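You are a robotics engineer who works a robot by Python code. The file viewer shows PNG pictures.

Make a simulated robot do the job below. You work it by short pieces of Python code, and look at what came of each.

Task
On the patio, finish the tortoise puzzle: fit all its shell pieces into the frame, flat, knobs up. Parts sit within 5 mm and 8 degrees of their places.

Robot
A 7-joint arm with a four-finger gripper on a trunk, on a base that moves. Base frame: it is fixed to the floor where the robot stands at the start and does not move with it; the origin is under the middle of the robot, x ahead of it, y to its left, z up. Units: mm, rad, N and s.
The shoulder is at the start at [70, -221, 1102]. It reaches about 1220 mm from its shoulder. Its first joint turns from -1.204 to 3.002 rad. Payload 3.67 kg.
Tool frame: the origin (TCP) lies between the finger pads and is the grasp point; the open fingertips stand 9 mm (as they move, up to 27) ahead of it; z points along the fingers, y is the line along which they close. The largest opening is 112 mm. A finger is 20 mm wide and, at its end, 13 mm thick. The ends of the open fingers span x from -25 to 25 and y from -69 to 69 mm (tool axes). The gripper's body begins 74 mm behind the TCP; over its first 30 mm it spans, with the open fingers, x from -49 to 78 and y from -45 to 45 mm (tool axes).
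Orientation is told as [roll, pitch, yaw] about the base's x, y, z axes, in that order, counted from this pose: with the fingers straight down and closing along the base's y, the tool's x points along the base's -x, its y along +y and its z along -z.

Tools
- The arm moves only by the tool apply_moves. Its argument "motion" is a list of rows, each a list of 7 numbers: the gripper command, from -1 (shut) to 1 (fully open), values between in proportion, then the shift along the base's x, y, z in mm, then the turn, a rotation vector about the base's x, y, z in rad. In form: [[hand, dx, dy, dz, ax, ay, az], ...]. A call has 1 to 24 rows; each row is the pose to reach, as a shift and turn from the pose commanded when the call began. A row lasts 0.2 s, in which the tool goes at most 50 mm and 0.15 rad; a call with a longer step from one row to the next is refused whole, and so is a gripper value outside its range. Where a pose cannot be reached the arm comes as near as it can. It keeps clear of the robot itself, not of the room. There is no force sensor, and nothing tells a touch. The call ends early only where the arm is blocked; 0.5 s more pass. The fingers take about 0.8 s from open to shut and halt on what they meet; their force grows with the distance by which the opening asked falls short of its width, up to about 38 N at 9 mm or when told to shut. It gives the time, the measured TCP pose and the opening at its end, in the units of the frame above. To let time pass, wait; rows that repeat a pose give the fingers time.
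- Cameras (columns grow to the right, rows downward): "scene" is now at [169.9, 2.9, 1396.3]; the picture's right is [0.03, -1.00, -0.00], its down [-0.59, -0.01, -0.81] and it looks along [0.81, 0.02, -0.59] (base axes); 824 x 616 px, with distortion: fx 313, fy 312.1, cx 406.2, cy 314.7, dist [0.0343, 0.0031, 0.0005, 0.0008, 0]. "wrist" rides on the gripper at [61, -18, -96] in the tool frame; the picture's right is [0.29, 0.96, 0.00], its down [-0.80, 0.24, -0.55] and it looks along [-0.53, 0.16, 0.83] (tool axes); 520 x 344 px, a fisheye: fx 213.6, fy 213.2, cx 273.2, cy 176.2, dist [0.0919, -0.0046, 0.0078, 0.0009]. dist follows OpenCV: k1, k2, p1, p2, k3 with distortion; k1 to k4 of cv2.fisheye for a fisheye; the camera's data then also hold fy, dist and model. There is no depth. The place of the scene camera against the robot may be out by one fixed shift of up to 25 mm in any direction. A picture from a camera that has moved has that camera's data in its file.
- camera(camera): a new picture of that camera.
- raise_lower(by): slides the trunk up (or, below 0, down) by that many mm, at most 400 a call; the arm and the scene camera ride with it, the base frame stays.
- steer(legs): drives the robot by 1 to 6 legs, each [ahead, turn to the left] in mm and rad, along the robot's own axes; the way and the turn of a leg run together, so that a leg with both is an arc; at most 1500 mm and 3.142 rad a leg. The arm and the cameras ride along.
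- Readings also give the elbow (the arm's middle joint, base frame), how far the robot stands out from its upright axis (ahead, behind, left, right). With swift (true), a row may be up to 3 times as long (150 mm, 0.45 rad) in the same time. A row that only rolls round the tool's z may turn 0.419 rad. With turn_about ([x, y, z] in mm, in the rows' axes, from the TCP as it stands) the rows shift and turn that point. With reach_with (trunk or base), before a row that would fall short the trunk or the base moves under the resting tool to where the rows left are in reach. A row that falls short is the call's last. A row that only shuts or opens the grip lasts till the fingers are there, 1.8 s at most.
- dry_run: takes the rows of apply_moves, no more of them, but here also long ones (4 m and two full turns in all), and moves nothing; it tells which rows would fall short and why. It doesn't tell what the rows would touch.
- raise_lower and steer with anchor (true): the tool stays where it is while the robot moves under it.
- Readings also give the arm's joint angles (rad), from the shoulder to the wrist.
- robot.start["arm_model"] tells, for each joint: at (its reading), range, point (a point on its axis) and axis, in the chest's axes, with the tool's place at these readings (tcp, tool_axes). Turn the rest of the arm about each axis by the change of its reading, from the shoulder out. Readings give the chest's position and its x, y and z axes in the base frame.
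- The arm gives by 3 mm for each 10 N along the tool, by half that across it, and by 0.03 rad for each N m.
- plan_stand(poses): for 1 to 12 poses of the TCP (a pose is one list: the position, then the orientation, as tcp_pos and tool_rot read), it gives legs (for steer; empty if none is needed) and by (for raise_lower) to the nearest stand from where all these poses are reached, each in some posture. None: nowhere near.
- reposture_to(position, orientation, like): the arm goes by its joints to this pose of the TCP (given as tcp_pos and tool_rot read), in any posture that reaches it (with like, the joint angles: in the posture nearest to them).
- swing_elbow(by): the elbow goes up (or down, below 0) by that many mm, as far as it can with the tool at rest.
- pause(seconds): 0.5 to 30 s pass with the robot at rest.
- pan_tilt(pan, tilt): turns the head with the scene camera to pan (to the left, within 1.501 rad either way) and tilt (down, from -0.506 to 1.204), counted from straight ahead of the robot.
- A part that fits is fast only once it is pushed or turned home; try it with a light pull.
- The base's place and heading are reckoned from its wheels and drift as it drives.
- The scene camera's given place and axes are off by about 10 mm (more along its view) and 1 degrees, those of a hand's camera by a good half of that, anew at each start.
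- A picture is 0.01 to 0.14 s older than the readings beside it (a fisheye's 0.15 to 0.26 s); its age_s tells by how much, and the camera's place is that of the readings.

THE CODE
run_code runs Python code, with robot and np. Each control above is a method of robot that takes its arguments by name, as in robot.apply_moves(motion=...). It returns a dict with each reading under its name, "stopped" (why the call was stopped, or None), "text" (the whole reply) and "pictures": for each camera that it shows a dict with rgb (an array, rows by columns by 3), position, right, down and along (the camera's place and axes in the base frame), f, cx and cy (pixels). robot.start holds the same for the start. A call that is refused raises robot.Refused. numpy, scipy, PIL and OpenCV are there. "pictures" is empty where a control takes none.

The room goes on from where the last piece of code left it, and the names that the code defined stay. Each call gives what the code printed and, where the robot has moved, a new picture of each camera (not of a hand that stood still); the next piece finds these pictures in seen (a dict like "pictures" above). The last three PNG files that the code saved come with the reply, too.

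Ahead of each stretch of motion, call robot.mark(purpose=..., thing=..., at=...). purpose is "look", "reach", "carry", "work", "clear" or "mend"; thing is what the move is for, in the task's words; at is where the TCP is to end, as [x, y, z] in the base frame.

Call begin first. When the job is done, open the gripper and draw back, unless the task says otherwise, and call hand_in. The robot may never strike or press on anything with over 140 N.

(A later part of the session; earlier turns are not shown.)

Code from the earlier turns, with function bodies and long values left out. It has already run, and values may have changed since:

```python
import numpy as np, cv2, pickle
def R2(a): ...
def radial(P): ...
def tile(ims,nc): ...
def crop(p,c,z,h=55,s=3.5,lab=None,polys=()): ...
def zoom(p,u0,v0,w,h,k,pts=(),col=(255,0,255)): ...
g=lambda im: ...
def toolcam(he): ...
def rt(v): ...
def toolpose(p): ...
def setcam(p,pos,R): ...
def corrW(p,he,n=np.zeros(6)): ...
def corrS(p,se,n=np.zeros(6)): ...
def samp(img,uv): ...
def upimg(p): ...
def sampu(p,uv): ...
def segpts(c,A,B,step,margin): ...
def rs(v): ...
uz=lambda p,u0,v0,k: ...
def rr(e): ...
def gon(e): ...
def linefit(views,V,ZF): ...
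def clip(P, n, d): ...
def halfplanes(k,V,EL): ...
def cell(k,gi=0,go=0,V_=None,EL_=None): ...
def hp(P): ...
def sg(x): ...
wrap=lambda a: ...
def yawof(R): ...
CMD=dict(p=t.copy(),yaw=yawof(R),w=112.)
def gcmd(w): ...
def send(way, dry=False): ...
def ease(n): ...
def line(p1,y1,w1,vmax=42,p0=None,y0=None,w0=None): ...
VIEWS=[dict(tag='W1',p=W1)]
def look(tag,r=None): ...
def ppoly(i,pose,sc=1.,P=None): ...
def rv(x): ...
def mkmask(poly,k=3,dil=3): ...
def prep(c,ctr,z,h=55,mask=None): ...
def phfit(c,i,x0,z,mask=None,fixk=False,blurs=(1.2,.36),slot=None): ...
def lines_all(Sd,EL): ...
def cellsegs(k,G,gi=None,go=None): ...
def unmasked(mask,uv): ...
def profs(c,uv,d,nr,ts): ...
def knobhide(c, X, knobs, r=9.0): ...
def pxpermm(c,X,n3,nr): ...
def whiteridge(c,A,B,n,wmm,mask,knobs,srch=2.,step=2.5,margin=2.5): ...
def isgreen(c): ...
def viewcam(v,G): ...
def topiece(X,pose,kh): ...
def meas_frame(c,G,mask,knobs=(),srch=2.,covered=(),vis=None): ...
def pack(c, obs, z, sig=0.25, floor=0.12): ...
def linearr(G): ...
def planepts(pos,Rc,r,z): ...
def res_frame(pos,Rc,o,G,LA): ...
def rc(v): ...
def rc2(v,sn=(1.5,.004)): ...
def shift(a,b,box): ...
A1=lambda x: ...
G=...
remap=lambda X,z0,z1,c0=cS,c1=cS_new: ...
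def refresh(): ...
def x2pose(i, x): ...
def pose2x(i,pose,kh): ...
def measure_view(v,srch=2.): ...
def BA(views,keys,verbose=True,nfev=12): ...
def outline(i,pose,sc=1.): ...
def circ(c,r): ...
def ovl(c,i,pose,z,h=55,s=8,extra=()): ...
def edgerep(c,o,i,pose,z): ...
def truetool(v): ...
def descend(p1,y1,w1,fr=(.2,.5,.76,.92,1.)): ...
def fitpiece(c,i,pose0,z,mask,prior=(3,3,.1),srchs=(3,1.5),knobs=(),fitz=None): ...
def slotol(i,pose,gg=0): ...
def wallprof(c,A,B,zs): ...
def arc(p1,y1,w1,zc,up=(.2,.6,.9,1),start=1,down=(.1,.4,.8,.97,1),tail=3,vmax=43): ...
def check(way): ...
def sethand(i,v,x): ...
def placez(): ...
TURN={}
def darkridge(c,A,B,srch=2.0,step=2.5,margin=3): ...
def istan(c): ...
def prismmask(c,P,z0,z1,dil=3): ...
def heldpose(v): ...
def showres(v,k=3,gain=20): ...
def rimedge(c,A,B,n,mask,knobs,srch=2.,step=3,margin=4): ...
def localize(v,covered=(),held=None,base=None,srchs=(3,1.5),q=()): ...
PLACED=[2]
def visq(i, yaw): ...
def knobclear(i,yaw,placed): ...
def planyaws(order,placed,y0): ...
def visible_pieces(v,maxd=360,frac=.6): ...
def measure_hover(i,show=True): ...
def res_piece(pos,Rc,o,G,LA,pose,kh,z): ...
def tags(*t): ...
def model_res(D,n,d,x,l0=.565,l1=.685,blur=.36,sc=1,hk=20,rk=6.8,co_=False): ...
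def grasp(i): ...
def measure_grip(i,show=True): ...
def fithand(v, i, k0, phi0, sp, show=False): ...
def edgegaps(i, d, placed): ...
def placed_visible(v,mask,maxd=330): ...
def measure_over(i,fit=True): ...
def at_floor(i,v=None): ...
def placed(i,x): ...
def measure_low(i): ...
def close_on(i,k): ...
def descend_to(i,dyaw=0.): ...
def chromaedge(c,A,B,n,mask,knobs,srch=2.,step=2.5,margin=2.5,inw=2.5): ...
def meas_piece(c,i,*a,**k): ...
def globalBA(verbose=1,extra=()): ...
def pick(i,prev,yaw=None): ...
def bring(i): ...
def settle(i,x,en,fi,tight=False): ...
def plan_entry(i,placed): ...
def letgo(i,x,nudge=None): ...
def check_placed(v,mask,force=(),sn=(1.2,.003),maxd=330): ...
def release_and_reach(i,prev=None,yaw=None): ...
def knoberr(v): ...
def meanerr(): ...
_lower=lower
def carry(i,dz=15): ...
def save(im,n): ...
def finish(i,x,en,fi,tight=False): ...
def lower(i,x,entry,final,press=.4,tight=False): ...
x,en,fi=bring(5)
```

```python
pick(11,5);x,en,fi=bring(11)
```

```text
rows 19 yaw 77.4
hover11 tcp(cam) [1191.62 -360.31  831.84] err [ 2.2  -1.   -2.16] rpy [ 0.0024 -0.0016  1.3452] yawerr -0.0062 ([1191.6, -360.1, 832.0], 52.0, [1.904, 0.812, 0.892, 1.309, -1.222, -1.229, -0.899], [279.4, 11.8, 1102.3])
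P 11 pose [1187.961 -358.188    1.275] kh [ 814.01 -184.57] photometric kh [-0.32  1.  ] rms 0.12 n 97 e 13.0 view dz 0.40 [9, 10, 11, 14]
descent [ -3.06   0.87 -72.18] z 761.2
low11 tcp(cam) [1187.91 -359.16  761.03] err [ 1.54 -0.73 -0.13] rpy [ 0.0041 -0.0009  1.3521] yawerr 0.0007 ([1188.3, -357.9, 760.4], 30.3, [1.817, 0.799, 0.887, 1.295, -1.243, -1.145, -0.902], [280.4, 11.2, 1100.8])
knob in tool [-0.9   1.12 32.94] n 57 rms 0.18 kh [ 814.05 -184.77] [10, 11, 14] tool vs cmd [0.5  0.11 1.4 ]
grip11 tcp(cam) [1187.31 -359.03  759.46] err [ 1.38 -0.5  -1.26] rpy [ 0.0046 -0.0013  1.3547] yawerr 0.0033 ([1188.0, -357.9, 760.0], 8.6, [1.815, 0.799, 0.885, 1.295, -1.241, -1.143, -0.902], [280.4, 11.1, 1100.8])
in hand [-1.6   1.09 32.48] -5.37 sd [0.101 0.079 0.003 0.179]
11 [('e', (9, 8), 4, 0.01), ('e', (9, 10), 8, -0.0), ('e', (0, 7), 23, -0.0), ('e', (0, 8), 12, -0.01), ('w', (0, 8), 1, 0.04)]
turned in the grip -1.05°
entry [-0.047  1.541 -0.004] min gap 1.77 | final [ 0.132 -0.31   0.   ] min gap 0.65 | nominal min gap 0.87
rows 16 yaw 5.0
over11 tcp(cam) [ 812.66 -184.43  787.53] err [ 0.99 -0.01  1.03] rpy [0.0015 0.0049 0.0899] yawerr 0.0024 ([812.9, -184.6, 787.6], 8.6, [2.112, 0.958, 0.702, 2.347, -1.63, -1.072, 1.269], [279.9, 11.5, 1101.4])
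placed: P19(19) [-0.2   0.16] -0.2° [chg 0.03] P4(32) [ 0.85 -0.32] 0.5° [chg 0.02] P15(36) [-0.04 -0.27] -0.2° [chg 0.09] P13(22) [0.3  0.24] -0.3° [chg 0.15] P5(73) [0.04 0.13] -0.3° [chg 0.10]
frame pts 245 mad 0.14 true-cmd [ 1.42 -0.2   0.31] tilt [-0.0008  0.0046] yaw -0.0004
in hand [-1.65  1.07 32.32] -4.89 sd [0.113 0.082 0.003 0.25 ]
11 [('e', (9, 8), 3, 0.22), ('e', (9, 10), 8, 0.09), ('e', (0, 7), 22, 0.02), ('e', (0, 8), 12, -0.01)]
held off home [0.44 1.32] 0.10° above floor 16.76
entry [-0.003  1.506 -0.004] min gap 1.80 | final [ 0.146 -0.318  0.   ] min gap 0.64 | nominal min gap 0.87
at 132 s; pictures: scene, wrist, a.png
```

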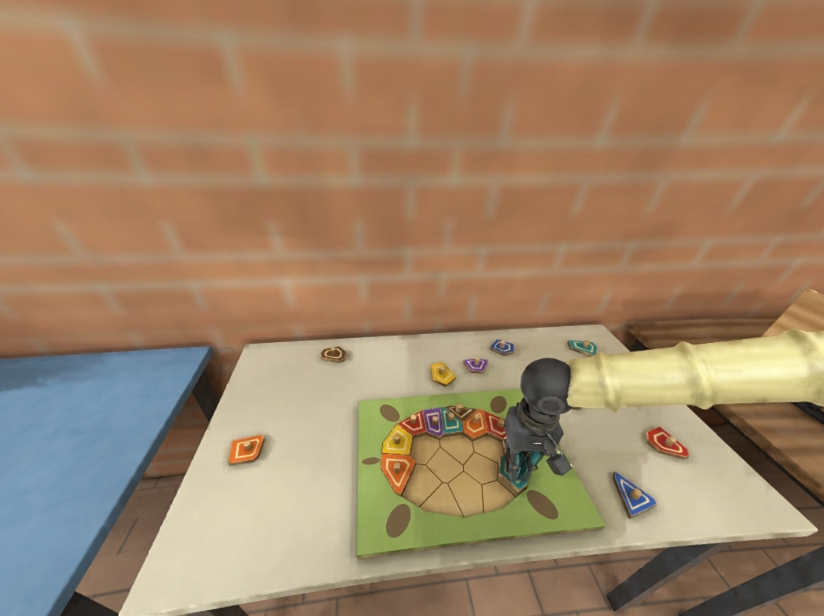

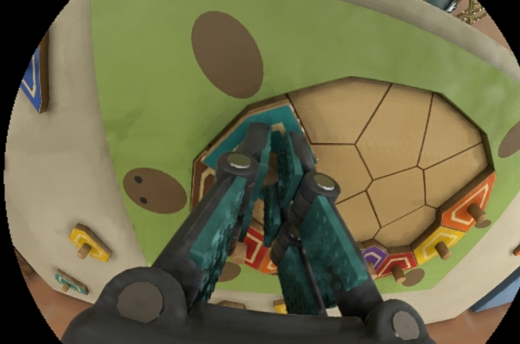

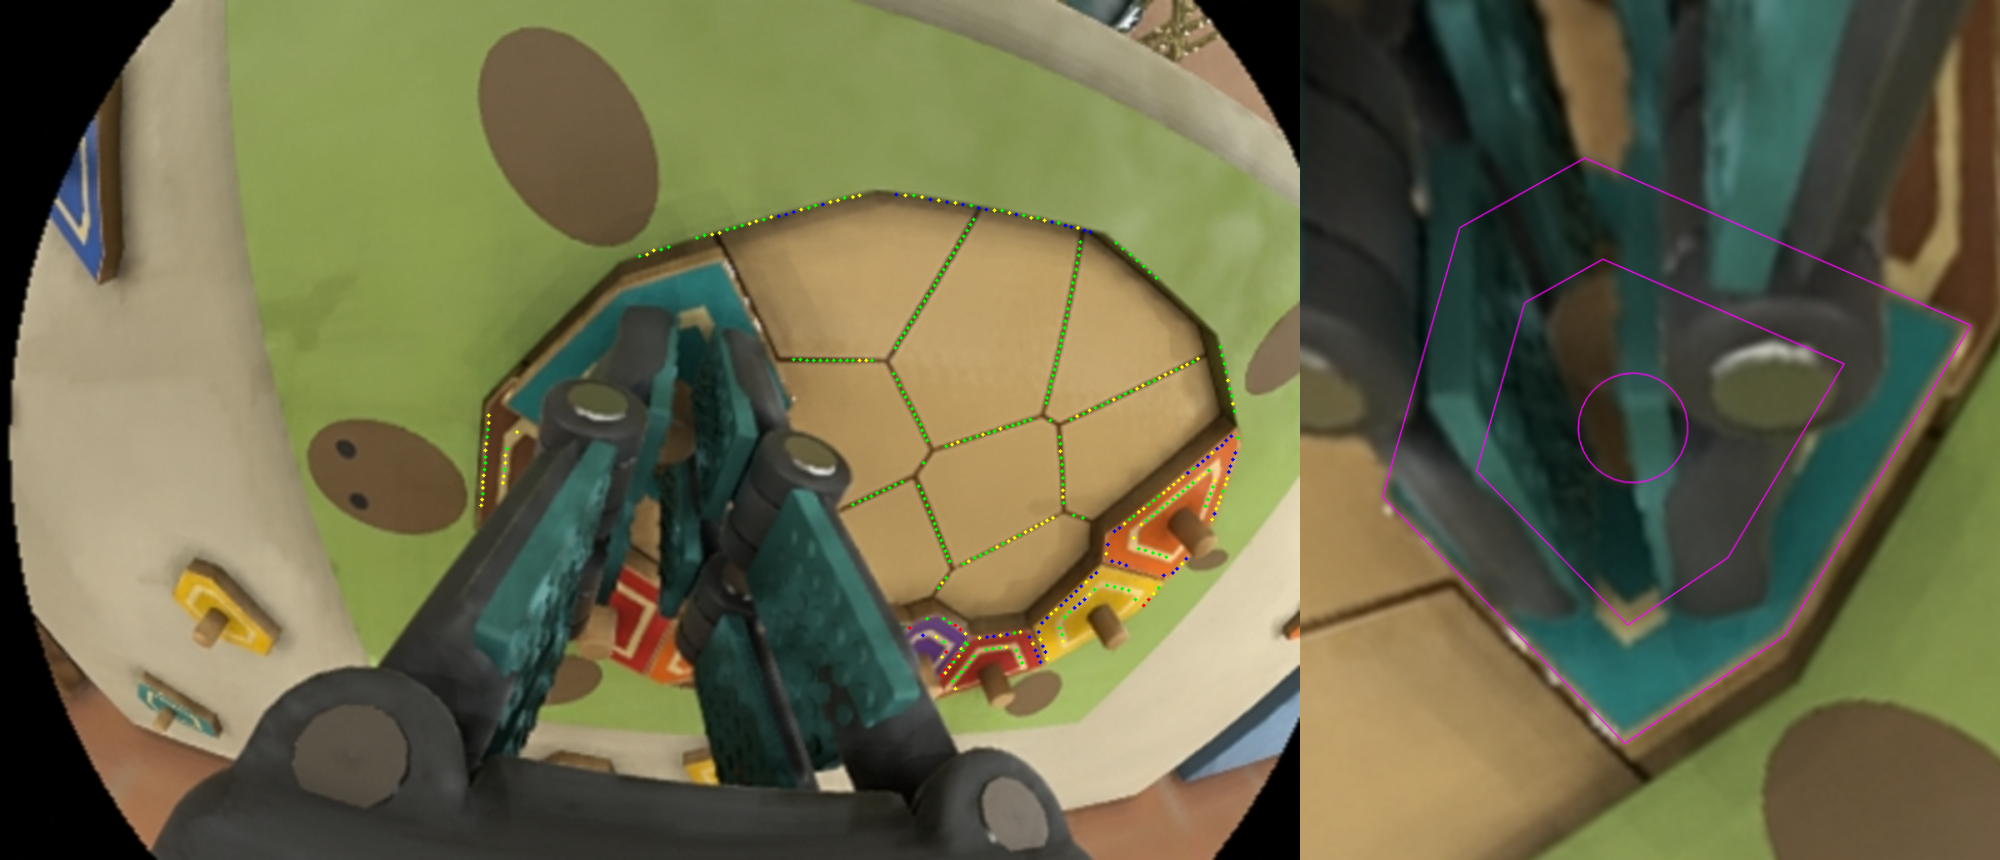

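```python
_pv=placed_visible
def placed_visible(v,mask,maxd=225): return _pv(v,mask,min(maxd,MAXD[0]))
MAXD=[225]
finish(11,x,en,fi)
```

```text
hover deviation [ 0.54 -0.17] mean [1.92 0.86]
correction [-0.2   0.11] -0.32 down 17.2
set11 tcp(cam) [ 812.28 -185.89  769.59] err [0.69 0.02 0.25] rpy [0.0029 0.0059 0.0798] yawerr -0.0057 ([813.4, -183.9, 770.2], 8.6, [2.086, 0.949, 0.686, 2.34, -1.665, -1.047, 1.29], [280.0, 11.6, 1101.5])
placed: P13(16) [0.33 0.2 ] -0.3° [chg 0.05]
frame pts 257 mad 0.10 true-cmd [ 1.17 -0.51  0.19] tilt [0.0009 0.0036] yaw -0.0071
in hand [-1.54  1.01 32.13] -4.88 sd [0.113 0.081 0.003 0.25 ]
11 [('e', (9, 8), 3, 0.2), ('e', (9, 10), 8, 0.18), ('e', (0, 7), 23, 0.02), ('e', (0, 8), 12, -0.02)]
held off home [ 0.04 -0.5 ] -0.38° above floor -0.32
move error [-0.25 -0.3  -0.12]
in hand [-1.46  0.99 31.8 ] -4.88 sd [0.089 0.08  0.003 0.02 ]
11 [('e', (9, 8), 4, 0.06), ('e', (9, 10), 8, 0.1), ('e', (0, 7), 23, 0.01), ('e', (0, 8), 12, -0.01)]
at floor: off home [-0.03 -0.53] -0.39°
gaps [('nb', 13, 1.32), ('nb', 13, 1.26), ('rim', 0, 0.87), ('rim', 0, 0.7), ('rim', 0, 0.67), ('rim', 0, 0.35)] intrusion -0.13
entry [ 0.019  1.489 -0.004] min gap 1.81 | final [ 0.151 -0.321  0.   ] min gap 0.64 | nominal min gap 0.87
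open11 tcp(cam) [ 815.3  -186.15  769.94] err [ 3.71 -0.23  0.59] rpy [0.0037 0.0038 0.0876] yawerr 0.0021 ([813.6, -184.5, 769.8], 23.6, [2.086, 0.951, 0.684, 2.34, -1.665, -1.045, 1.283], [280.0, 11.5, 1101.4])
placed: P11(44) [-0.08 -0.69] -0.0° [0.16] P13(30) [0.33 0.21] -0.4° [0.01] P16(53) [ 0.71 -0.09] -0.2° [0.13]
true-cmd [ 1.5  -0.85 -0.64]
at 134 s; pictures: scene, wrist, a.png
```

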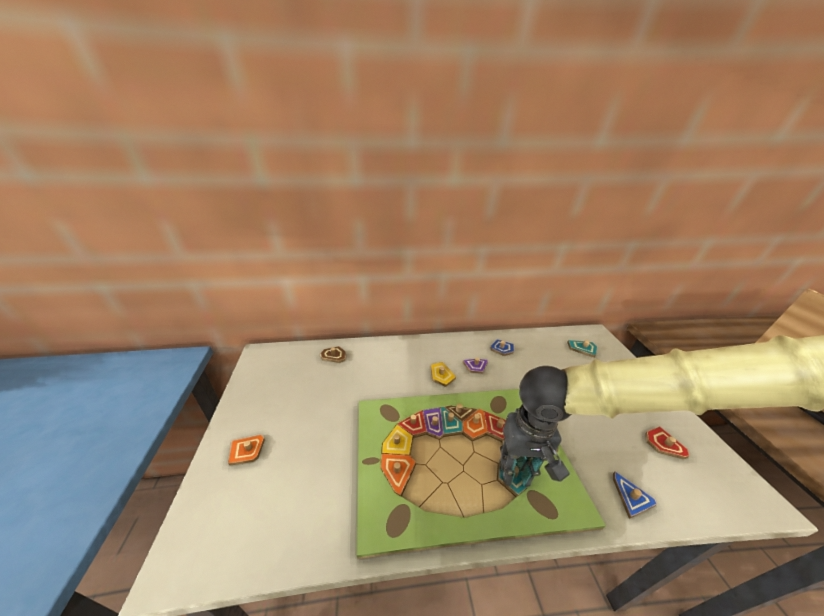

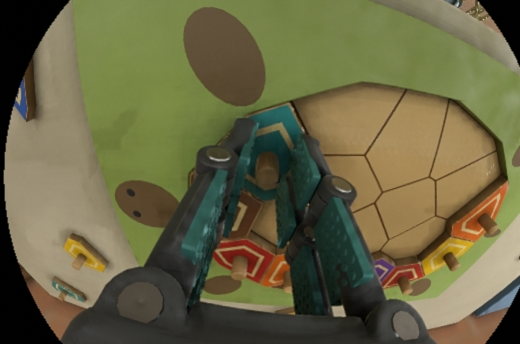

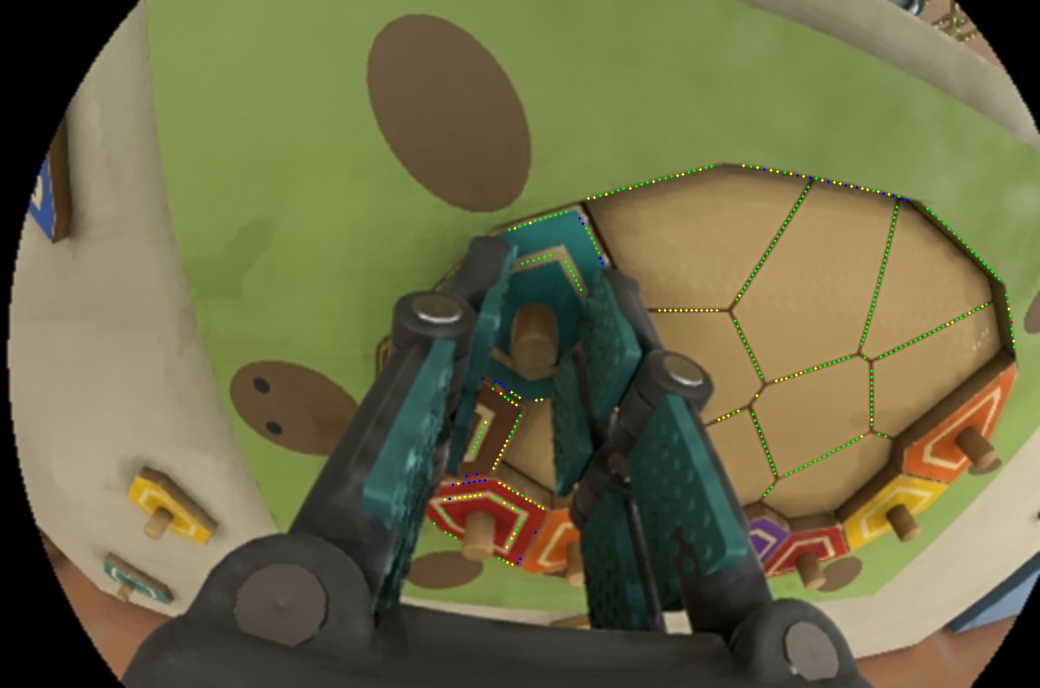

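```python
globalBA(verbose=0);print(G['gi'],G['go'],G['zf'],G['zr']);pick(12,11);x,en,fi=bring(12)
```

```text
[0.58648895] [1.09226599] [728.03275301] [736.91345434]
rows 18 yaw 3.0
hover12 tcp(cam) [1262.64 -476.64  834.84] err [-0.14  1.37  0.84] rpy [0.0005 0.0011 0.0535] yawerr 0.0011 ([1262.5, -477.2, 835.0], 52.1, [1.798, 0.737, 0.894, 0.881, -1.096, -1.295, 0.056], [281.3, 11.5, 1103.6])
P 12 pose [1264.601 -479.989    5.02 ] kh [776.85   3.5 ] photometric kh [-0.33 -0.47] rms 0.09 n 120 e 9.3 view dz -0.10 [10, 12]
descent [  0.93  -4.16 -74.23] z 760.1
low12 tcp(cam) [1264.62 -483.    761.11] err [ 0.91 -0.83  0.98] rpy [-0.0008  0.0029  0.0514] yawerr -0.0011 ([1265.1, -483.6, 760.3], 29.9, [1.702, 0.709, 0.873, 0.822, -1.058, -1.213, 0.019], [281.3, 11.3, 1103.6])
knob in tool [-0.51  1.31 33.4 ] n 53 rms 0.12 kh [776.82   3.7 ] [12] tool vs cmd [ 0.81 -0.48  1.04]
grip12 tcp(cam) [1264.49 -481.15  759.56] err [1.41 0.53 0.33] rpy [0.0001 0.0023 0.0507] yawerr -0.0017 ([1262.7, -481.1, 759.6], 8.4, [1.703, 0.71, 0.873, 0.827, -1.058, -1.211, 0.023], [281.3, 11.3, 1103.6])
in hand [-1.61  0.68 32.42] -76.5 sd [0.077 0.066 0.003 0.195]
12 [('e', (13, 19), 26, -0.02), ('e', (13, 12), 29, 0.04), ('e', (13, 15), 3, 0.37)]
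turned in the grip -1.14°
entry [ 0.679 -1.018 -0.002] min gap 1.88 | final [-0.104  0.35  -0.001] min gap 0.65 | nominal min gap 0.89
rows 22 yaw 76.3
over12 tcp(cam) [776.11   0.22 788.19] err [ 0.7  -1.22  1.64] rpy [ 0.0024 -0.0024  1.3329] yawerr 0.0014 ([775.8, 2.0, 787.0], 8.4, [1.967, 0.545, 0.92, 2.327, -1.611, -1.026, 0.438], [279.1, 12.2, 1103.1])
placed: P2(98) [0.18 0.58] 0.1° [chg 0.06] P19(101) [-0.23  0.18] -0.2° [chg 0.04] P7(27) [ 0.49 -0.07] 0.4° [chg 0.02] P4(90) [ 0.89 -0.34] 0.5° [chg 0.04] P15(63) [ 0.03 -0.26] -0.1° [chg 0.07]
frame pts 170 mad 0.07 true-cmd [ 2.11 -0.25  0.82] tilt [ 0.0016 -0.0016] yaw 0.0006
in hand [-1.64  0.78 32.26] -75.88 sd [0.087 0.065 0.003 0.281]
12 [('e', (13, 19), 26, -0.04), ('e', (13, 12), 29, 0.01), ('e', (13, 15), 3, 0.47), ('w', (13, 12), 3, 0.04)]
held off home [ 0.29 -0.67] 0.45° above floor 17.28
entry [ 0.679 -1.018 -0.002] min gap 1.88 | final [-0.104  0.35  -0.001] min gap 0.65 | nominal min gap 0.89
at 145 s; pictures: scene, wrist, a.png
```

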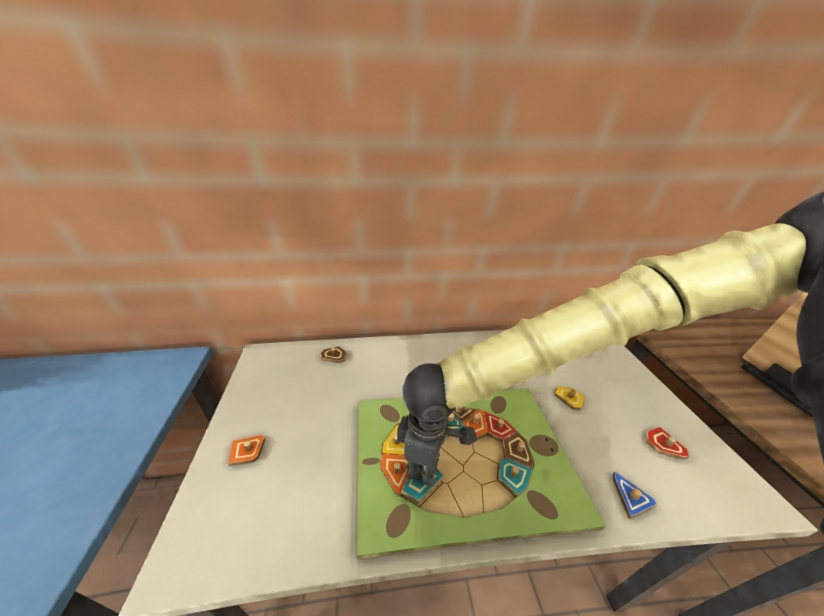

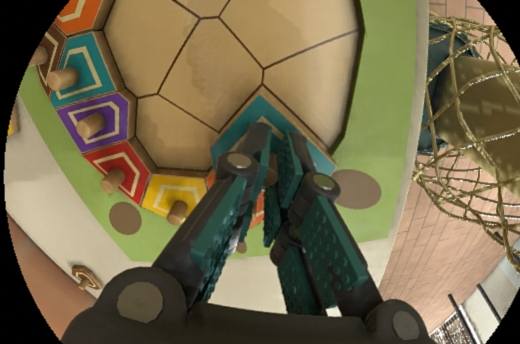

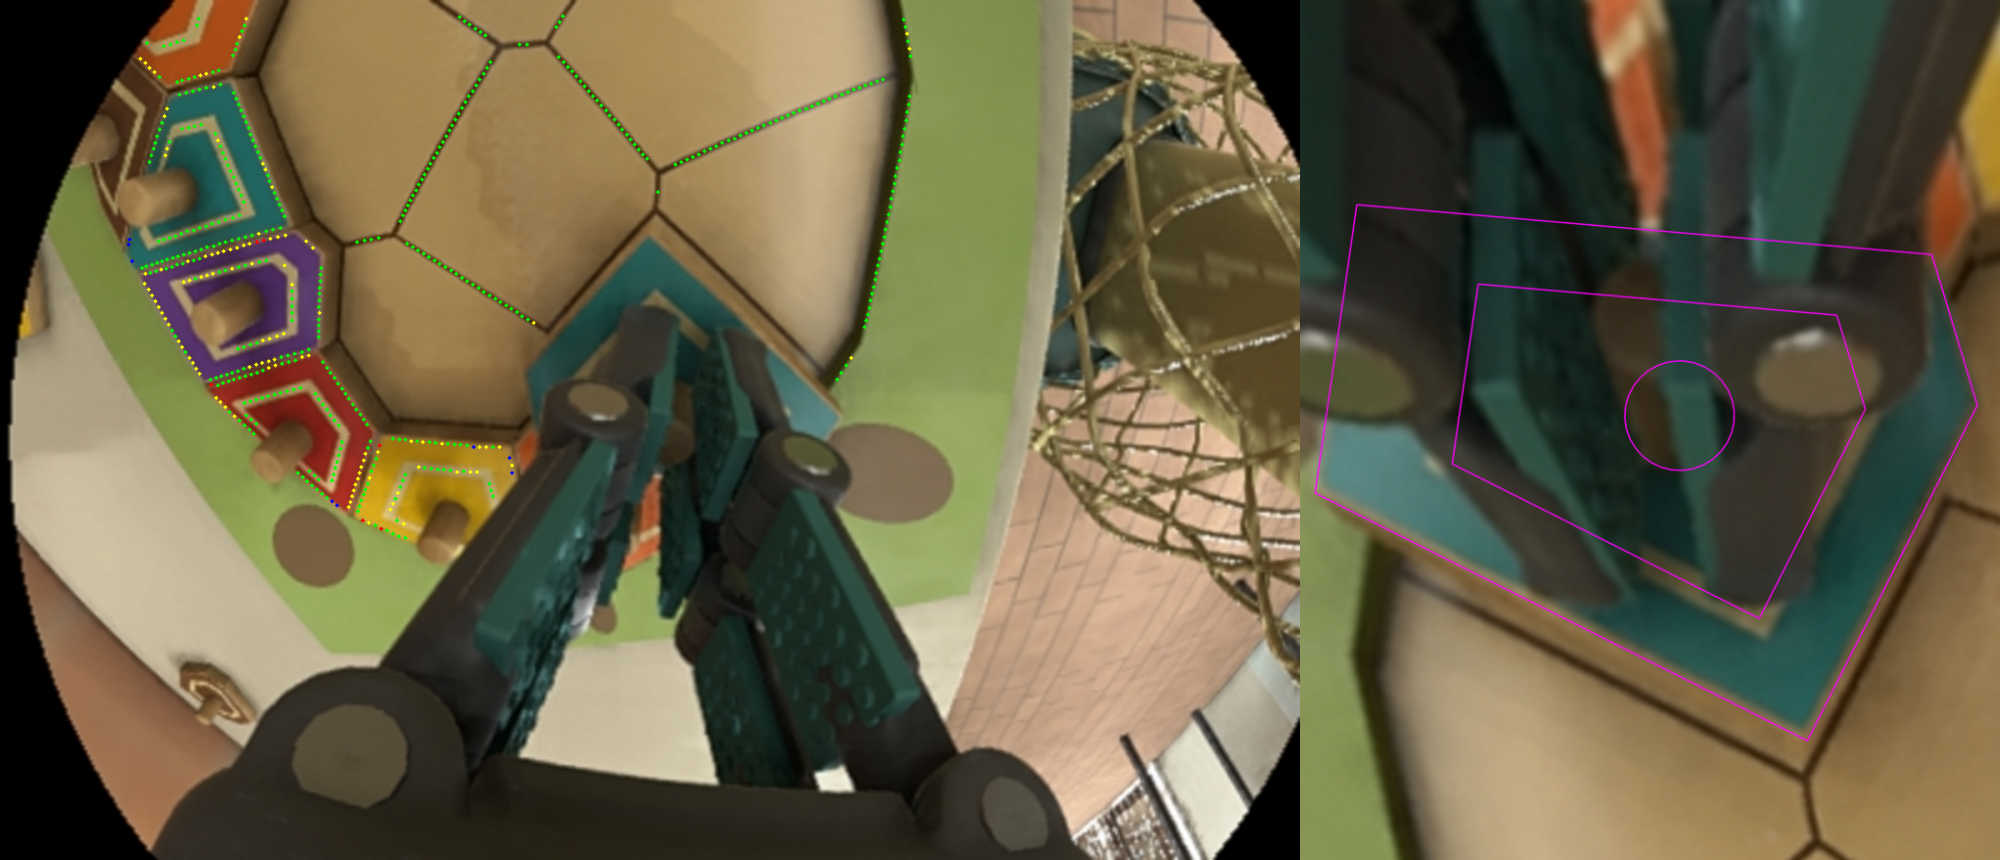

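```python
finish(12,x,en,fi)
for i in(9,18,8):
    print(i,round(np.degrees(TURN[i])),[(y,round(float(visq(i,np.radians(y))),2),int(knobclear(i,np.radians(y),PLACED+[j for j in(9,18) if j!=i]))) for y in range(-90,131,15)])
```

```text
hover deviation [-0.2   0.43] mean [1.86 0.6 ]
correction [ 0.3  -0.16] -0.54 down 17.7
set12 tcp(cam) [775.05   2.92 768.71] err [ 0.02  0.43 -0.16] rpy [ 0.0019 -0.0012  1.3232] yawerr 0.0004 ([775.3, 3.0, 769.2], 8.4, [1.943, 0.527, 0.899, 2.316, -1.648, -1.007, 0.466], [278.9, 12.3, 1103.2])
placed: P2(103) [0.23 0.59] 0.1° [chg 0.05] P19(100) [-0.21  0.17] -0.1° [chg 0.03] P1(17) [-0.16  0.63] -0.2° [chg 0.02] P7(15) [ 0.53 -0.05] 0.4° [chg 0.04] P4(72) [ 0.9  -0.35] 0.5° [chg 0.02] P15(62) [ 0.07 -0.25] -0.1° [chg 0.04]
frame pts 179 mad 0.07 true-cmd [2.14 0.1  0.03] tilt [ 0.002  -0.0011] yaw 0.0004
in hand [-1.59  0.8  32.12] -75.82 sd [0.086 0.065 0.003 0.281]
12 [('e', (13, 19), 26, -0.0), ('e', (13, 12), 29, 0.02), ('e', (13, 15), 3, 0.41), ('w', (13, 12), 3, 0.05)]
held off home [-0.09  0.67] -0.01° above floor -1.05
move error [ 0.04  0.36 -0.79]
in hand [-1.34  0.83 31.07] -75.84 sd [0.056 0.064 0.003 0.02 ]
12 [('e', (13, 19), 26, 0.01), ('e', (13, 12), 30, -0.0), ('e', (13, 15), 3, 0.18), ('w', (13, 12), 4, 0.12)]
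at floor: off home [-0.18  0.44] -0.03°
gaps [('nb', 5, 0.77), ('nb', 5, 1.19), ('rim', 0, 0.77), ('rim', 0, 0.75)] intrusion -0.15
entry [ 0.679 -1.018 -0.002] min gap 1.88 | final [-0.104  0.35  -0.001] min gap 0.65 | nominal min gap 0.89
open12 tcp(cam) [776.14   2.51 767.81] err [ 1.11  0.02 -1.06] rpy [ 0.0036 -0.0007  1.324 ] yawerr 0.0012 ([776.6, 3.1, 768.4], 23.5, [1.941, 0.527, 0.897, 2.316, -1.649, -1.005, 0.466], [279.0, 12.2, 1103.1])
placed: P1(14) [-0.15  0.62] -0.2° [0.02] P2(103) [0.29 0.6 ] 0.1° [0.06] P4(74) [ 0.89 -0.37] 0.5° [0.02] P5(41) [0.05 0.24] -0.4° [0.11] P7(15) [ 0.54 -0.03] 0.4° [0.02] P12(45) [-0.18  0.35] -0.1° [0.08] P15(50) [ 0.08 -0.27] -0.1° [0.03] P19(99) [-0.2   0.17] -0.1° [0.02]
true-cmd [ 2.22 -0.28 -1.39]
9 -159 [(-90, 0.21, 17), (-75, 0.27, 17), (-60, 0.3, 23), (-45, 0.32, 26), (-30, 0.37, 25), (-15, 0.14, 21), (0, 0.12, 17), (15, 0.12, 18), (30, 0.12, 24), (45, 0.12, 27), (60, 0.27, 26), (75, 0.28, 22), (90, 0.29, 17), (105, 0.27, 17), (120, 0.23, 23)]
18 91 [(-90, 0.28, 11), (-75, 0.13, 10), (-60, 0.13, 15), (-45, 0.13, 19), (-30, 0.13, 20), (-15, 0.12, 18), (0, 0.12, 12), (15, 0.11, 10), (30, 0.15, 14), (45, 0.23, 18), (60, 0.19, 19), (75, 0.18, 17), (90, 0.19, 11), (105, 0.19, 10), (120, 0.18, 15)]
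8 172 [(-90, 0.1, 19), (-75, 0.11, 20), (-60, 0.11, 14), (-45, 0.12, 12), (-30, 0.13, 13), (-15, 0.28, 14), (0, 0.25, 20), (15, 0.18, 21), (30, 0.16, 15), (45, 0.16, 12), (60, 0.13, 14), (75, 0.12, 13), (90, 0.12, 19), (105, 0.13, 20), (120, 0.12, 14)]
at 148 s; pictures: scene, wrist, a.png
```

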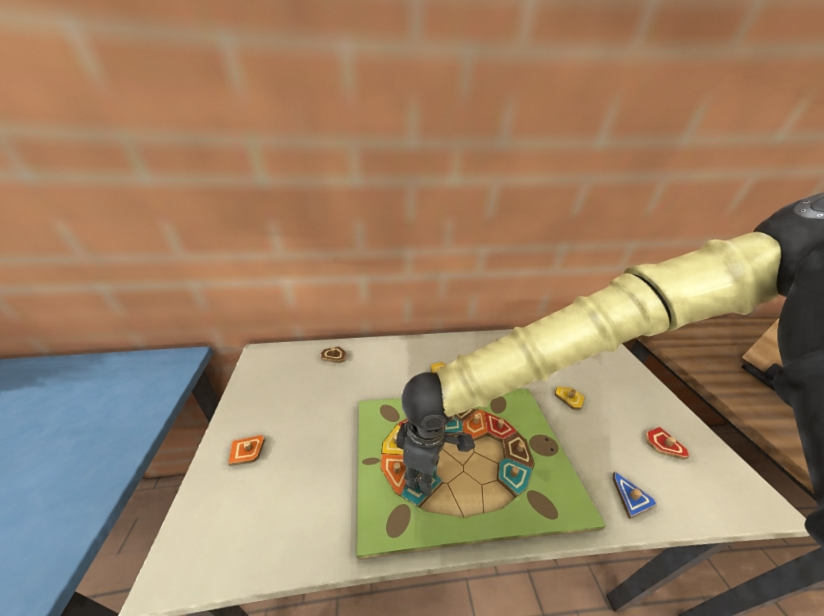

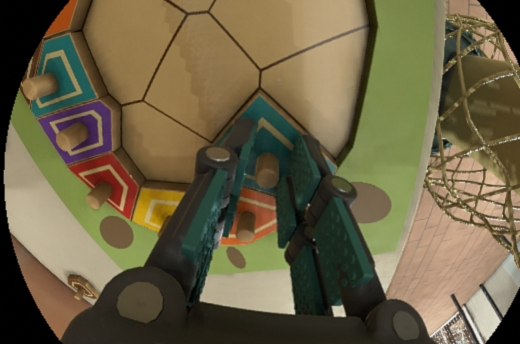

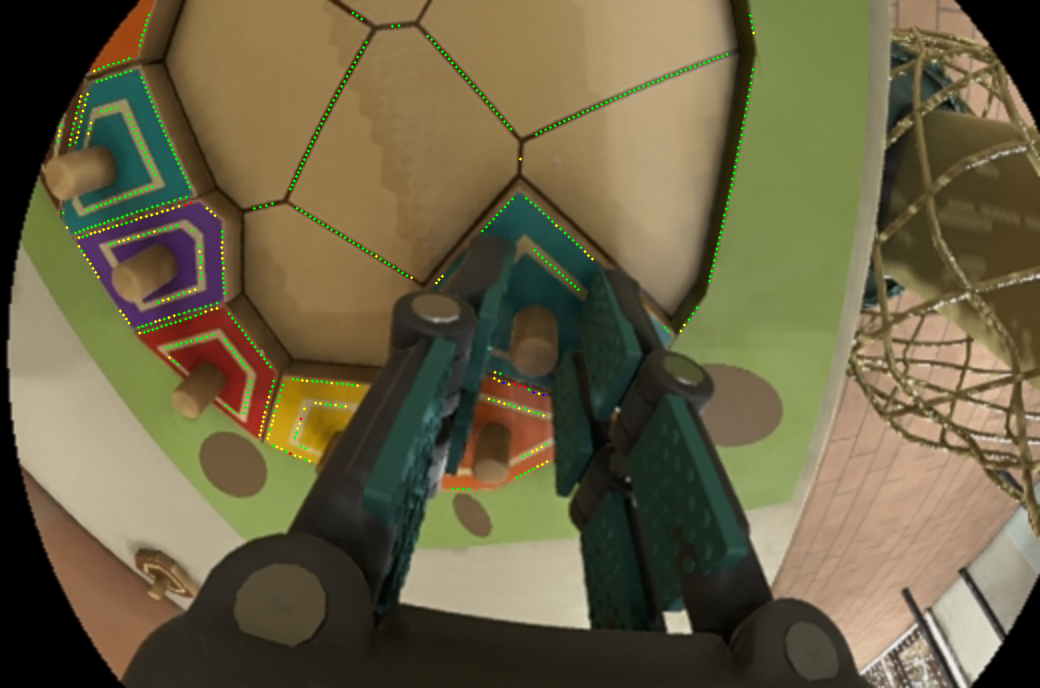

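```python
def chain(i,ypick):
    a=G['p%d'%i][:2];b=G['kh%d'%i];y2=ypick+TURN[i]
    way=[(np.r_[CMD['p'][:2],835],CMD['yaw'],30),(np.r_[a,835],ypick,30),(np.r_[a,758],ypick,30),(np.r_[a,826],ypick,2),(np.r_[(a+b)/2,826],(ypick+y2)/2,2),(np.r_[b,826],y2,2),(np.r_[b,767],y2,2),(np.r_[b,835],y2,30)]
    return check(way)
yp=np.radians(88);assert chain(9,yp);pick(9,12,yp);x,en,fi=bring(9)
```

```text
rows 15 yaw 88.0
hover9 tcp(cam) [1133.8  -134.24  834.03] err [-0.88 -1.27  0.03] rpy [ 0.0014 -0.0017  1.5358] yawerr -0.0000 ([1134.0, -133.1, 833.7], 51.9, [1.89, 0.641, 0.981, 1.538, -1.281, -1.199, -0.682], [279.2, 12.1, 1103.0])
P 9 pose [1134.544 -135.074    2.77 ] kh [ 769.15 -147.05] photometric kh [1.12 0.88] rms 0.13 n 103 e 12.4 view dz -1.40 [9]
descent [  1.48  -2.04 -72.12] z 761.2
low9 tcp(cam) [1137.56 -135.32  760.4 ] err [ 1.4  -0.32 -0.79] rpy [ 0.0043 -0.002   1.537 ] yawerr 0.0011 ([1137.4, -134.4, 761.2], 29.8, [1.81, 0.62, 0.951, 1.503, -1.318, -1.117, -0.684], [279.8, 12.6, 1100.6])
knob in tool [-0.56  3.21 31.53] n 71 rms 0.16 kh [ 769.05 -146.74] [9] tool vs cmd [2.55 0.26 0.16]
grip9 tcp(cam) [1136.14 -135.09  760.65] err [ 2.47  0.4  -0.55] rpy [ 0.0031 -0.0033  1.5358] yawerr -0.0001 ([1136.4, -135.5, 760.7], 8.6, [1.812, 0.621, 0.949, 1.508, -1.319, -1.115, -0.681], [280.0, 12.5, 1100.6])
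in hand [-1.21  1.09 31.52] 70.02 sd [0.104 0.145 0.006 0.198]
9 [('e', (10, 11), 17, 0.02), ('e', (0, 9), 16, -0.01), ('w', (10, 11), 3, -0.01)]
turned in the grip -0.59°
entry [ 0.609  1.248 -0.002] min gap 1.87 | final [ 0.019 -0.318  0.   ] min gap 0.70 | nominal min gap 0.89
rows 26 yaw -70.3
over9 tcp(cam) [ 766.65 -146.2   782.3 ] err [-0.88  0.14 -3.35] rpy [ 0.0023  0.0023 -1.2243] yawerr 0.0022 ([768.7, -145.0, 782.3], 8.6, [2.149, 0.824, 0.632, 2.436, -1.684, -0.965, 2.777], [280.7, 12.8, 1104.2])
placed: P5(8) [0.06 0.28] -0.3° [chg 0.04] P12(66) [-0.06  0.33] -0.1° [chg 0.12]
frame pts 161 mad 0.06 true-cmd [ 0.7   1.51 -3.46] tilt [0.0025 0.0005] yaw 0.0017
in hand [-1.17  0.79 31.52] 69.41 sd [0.117 0.141 0.006 0.291]
9 [('e', (10, 11), 17, 0.02), ('e', (0, 9), 16, 0.03), ('w', (10, 11), 3, 0.01)]
held off home [0.39 1.12] -0.76° above floor 12.84
entry [ 0.609  1.248 -0.002] min gap 1.87 | final [ 0.019 -0.318  0.   ] min gap 0.70 | nominal min gap 0.89
at 160 s; pictures: scene, wrist, a.png
```

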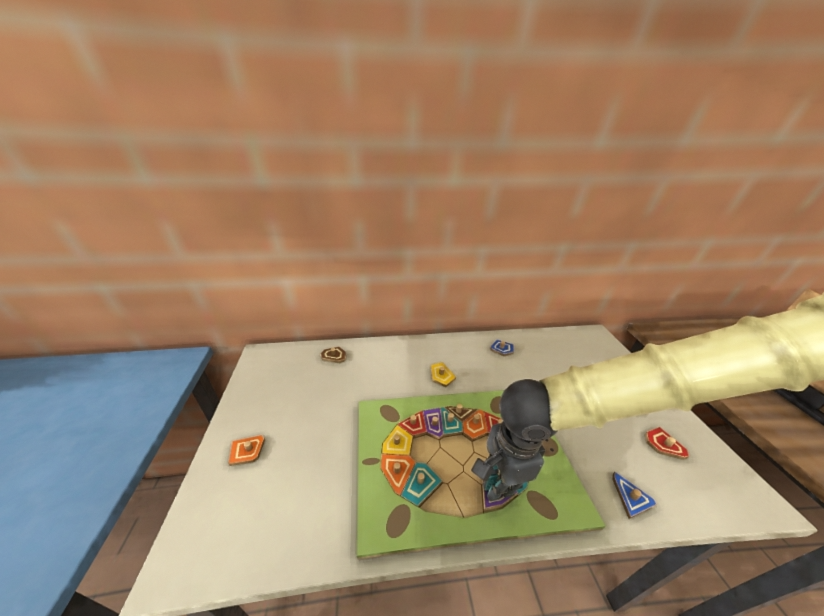

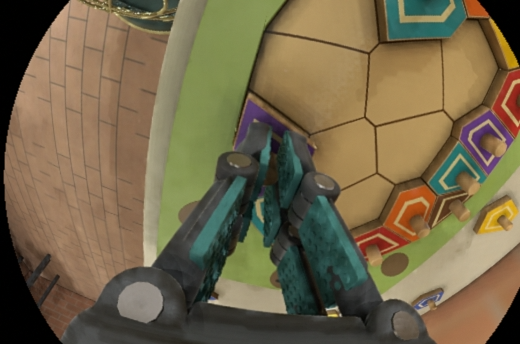

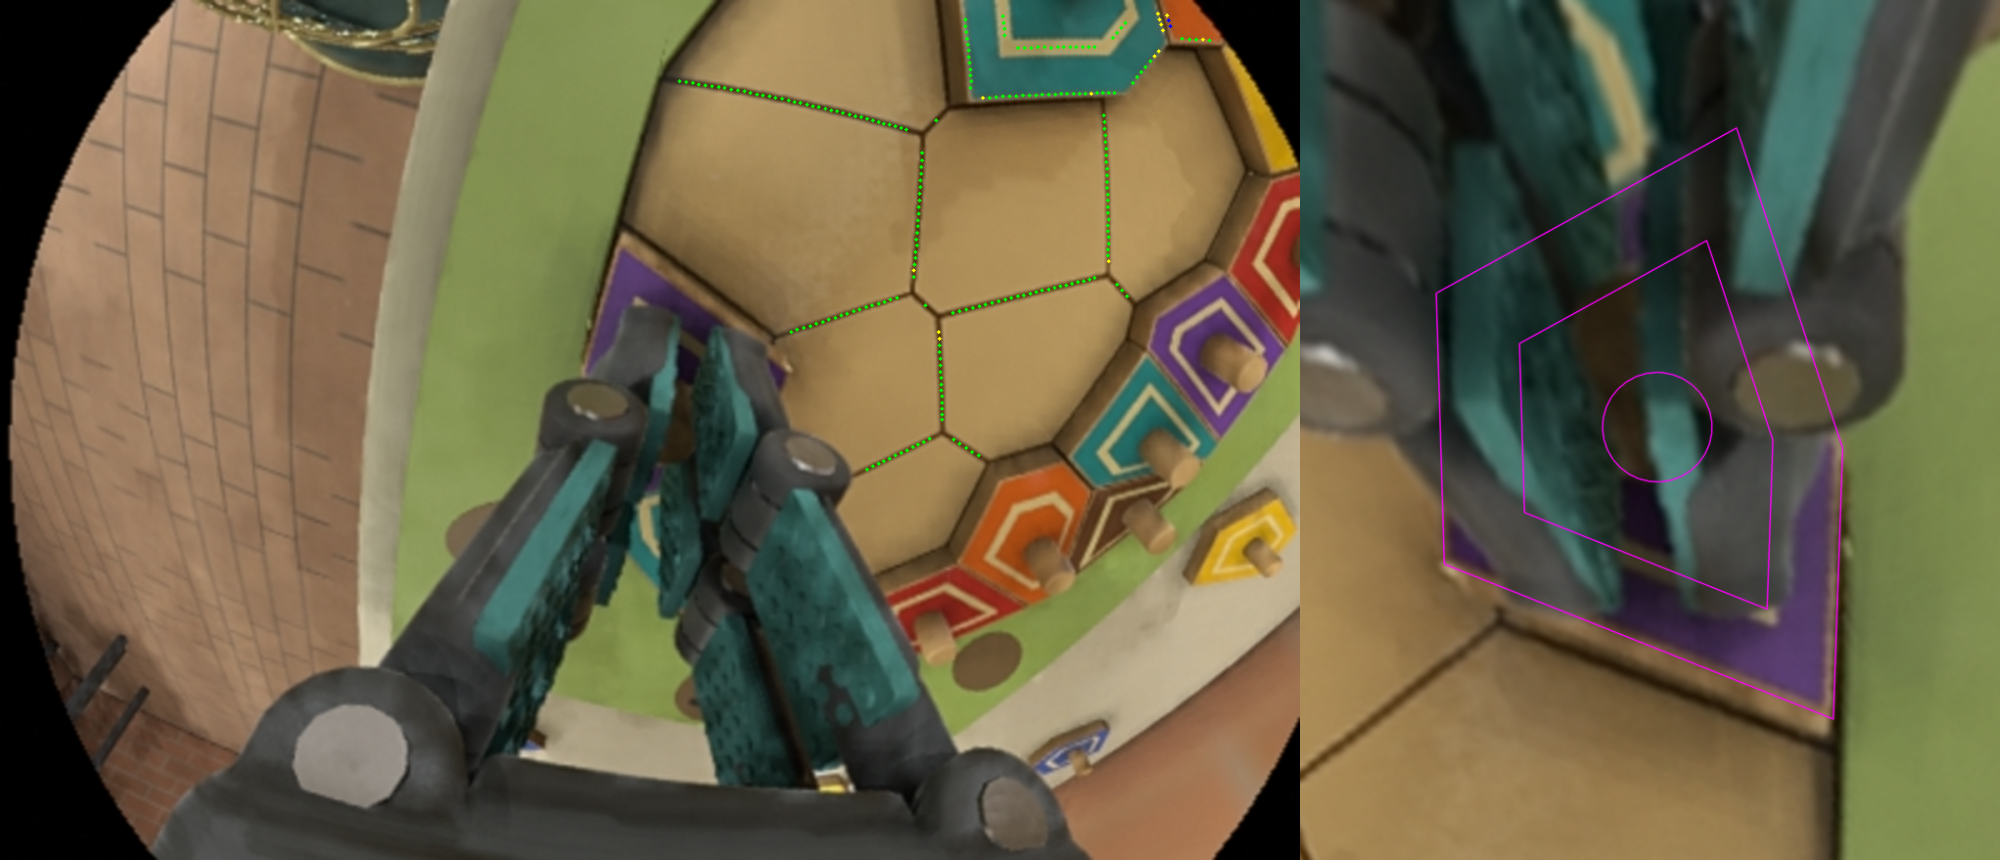

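```python
finish(9,x,en,fi)
```

```text
hover deviation [-0.08 -0.09] mean [1.92 0.77]
correction [0.19 0.09] 0.62 down 13.2
set9 tcp(cam) [ 768.84 -147.9   770.25] err [ 1.64 -0.28 -2.17] rpy [ 0.0018  0.0031 -1.215 ] yawerr -0.0018 ([769.2, -148.7, 770.7], 8.6, [2.129, 0.819, 0.62, 2.429, -1.714, -0.951, 2.779], [280.8, 12.8, 1104.2])
placed: P12(64) [-0.02  0.35] -0.2° [chg 0.05]
frame pts 175 mad 0.06 true-cmd [ 1.39  0.99 -2.36] tilt [0.0017 0.0017] yaw -0.0029
in hand [-1.14  0.66 31.53] 69.14 sd [0.117 0.141 0.006 0.291]
9 [('e', (10, 11), 17, -0.0), ('e', (0, 9), 16, 0.02), ('w', (10, 11), 3, 0.01)]
held off home [ 0.58 -0.67] -0.53° above floor 0.69
move error [ 0.69 -0.51  1.1 ]
in hand [-1.32  0.58 32.22] 69.06 sd [0.087 0.143 0.006 0.02 ]
9 [('e', (10, 11), 17, -0.0), ('e', (0, 9), 16, 0.02), ('w', (10, 11), 3, -0.02)]
at floor: off home [ 0.57 -0.86] -0.61°
gaps [('nb', 11, 0.86), ('nb', 11, 0.41), ('rim', 0, 1.76), ('rim', 0, 1.38), ('rim', 0, 1.11), ('rim', 0, 0.63)] intrusion 0.38
entry [ 0.609  1.248 -0.002] min gap 1.87 | final [ 0.019 -0.318  0.   ] min gap 0.70 | nominal min gap 0.89
nudge [-0.55   0.54   0.011]
open9 tcp(cam) [ 768.02 -146.54  770.98] err [ 1.38  0.55 -1.44] rpy [ 0.002   0.0043 -1.2009] yawerr 0.0012 ([769.3, -148.0, 770.7], 23.5, [2.129, 0.815, 0.62, 2.431, -1.712, -0.949, 2.768], [280.7, 12.8, 1104.2])
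placed: P9(52) [0.09 0.55] 0.2° [0.87] P11(47) [-0.07 -0.75] -0.0° [0.06] P12(70) [0.05 0.36] -0.2° [0.07] P13(7) [0.33 0.2 ] -0.3° [0.01]
true-cmd [ 1.28  1.46 -2.48]
at 163 s; pictures: scene, wrist, a.png
```

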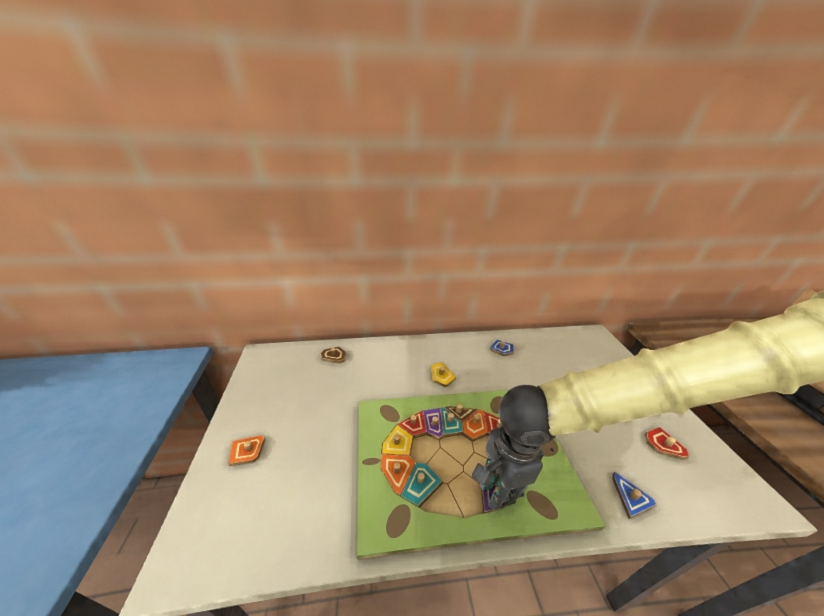

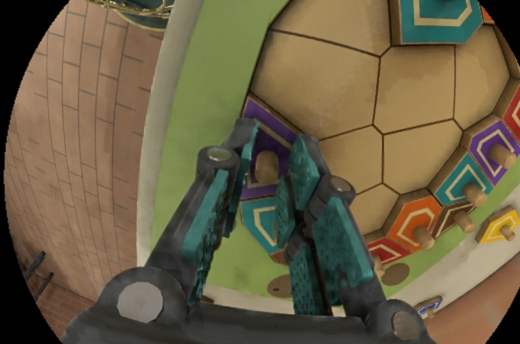

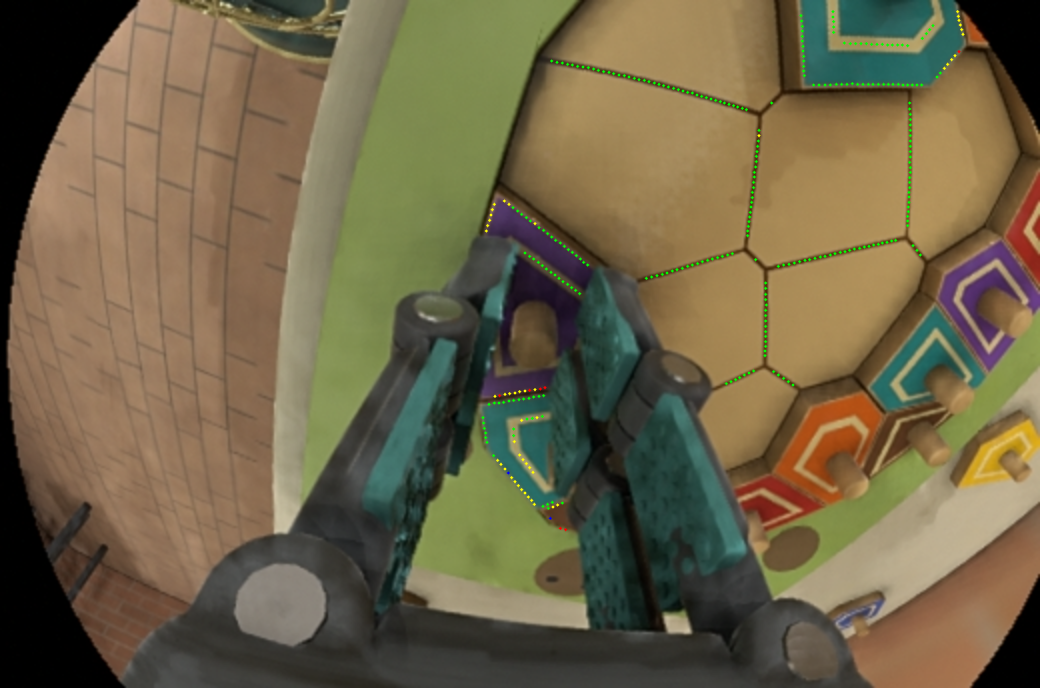

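```python
yp=np.radians(-72);assert chain(18,yp);pick(18,9,yp);x,en,fi=bring(18)
```

```text
rows 13 yaw -72.0
hover18 tcp(cam) [ 808.62 -421.38  833.34] err [-0.29 -2.07 -0.66] rpy [-0.0043  0.0031 -1.2556] yawerr 0.0011 ([809.4, -421.2, 832.8], 51.9, [2.635, 1.648, 0.429, 2.257, -1.667, -1.555, 1.995], [278.8, 11.9, 1104.0])
P 18 pose [ 806.927 -417.956    4.692] kh [743.93 -44.12] photometric kh [-0.29 -0.06] rms 0.13 n 124 e 11.4 view dz -0.57 [14, 18]
descent [ -2.68   4.22 -72.25] z 761.1
low18 tcp(cam) [ 807.78 -415.5   759.15] err [ 1.55 -0.41 -1.98] rpy [ 0.0017  0.003  -1.2554] yawerr 0.0012 ([809.0, -414.3, 760.1], 30.2, [2.541, 1.569, 0.314, 2.239, -1.749, -1.346, 2.032], [278.9, 11.7, 1104.0])
knob in tool [-2.97 -1.15 32.51] n 62 rms 0.12 kh [743.78 -44.08] [18] tool vs cmd [1.18 2.38 1.13]
grip18 tcp(cam) [ 805.87 -416.75  759.56] err [ 0.93  0.66 -1.55] rpy [ 0.0031  0.0033 -1.2559] yawerr 0.0008 ([805.8, -417.1, 759.7], 8.6, [2.546, 1.592, 0.321, 2.241, -1.756, -1.365, 2.023], [279.0, 11.7, 1104.0])
in hand [-1.69  0.29 32.48] -18.48 sd [0.119 0.128 0.004 0.199]
18 [('e', (12, 11), 14, 0.02), ('e', (0, 10), 14, -0.03), ('w', (0, 10), 1, -0.01)]
turned in the grip 0.74°
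entry [ 1.164 -1.244  0.003] min gap 1.47 | final [-0.076  0.321 -0.001] min gap 0.73 | nominal min gap 0.89
rows 18 yaw 18.5
over18 tcp(cam) [744.07 -46.87 784.9 ] err [ 1.79 -1.03 -1.71] rpy [-0.0014  0.0062  0.3219] yawerr -0.0016 ([742.5, -46.3, 784.9], 8.6, [2.066, 0.576, 0.777, 2.431, -1.662, -0.939, 1.48], [279.5, 12.8, 1102.6])
placed: P5(6) [0.05 0.29] -0.4° [chg 0.02] P11(90) [-0.02 -0.71] -0.0° [chg 0.07] P9(116) [0.11 0.52] 0.1° [chg 0.02]
frame pts 78 mad 0.12 true-cmd [ 0.79 -0.91 -2.29] tilt [-0.0006  0.0038] yaw -0.0014
in hand [-1.63  0.21 32.48] -20.26 sd [0.136 0.127 0.005 0.292]
18 [('e', (12, 11), 15, 0.0), ('e', (0, 10), 13, 0.04), ('w', (0, 10), 1, -0.01)]
held off home [ 0.66 -2.01] -1.81° above floor 14.00
entry [ 1.164 -1.244  0.003] min gap 1.47 | final [-0.076  0.321 -0.001] min gap 0.73 | nominal min gap 0.89
at 173 s; pictures: scene, wrist, a.png
```

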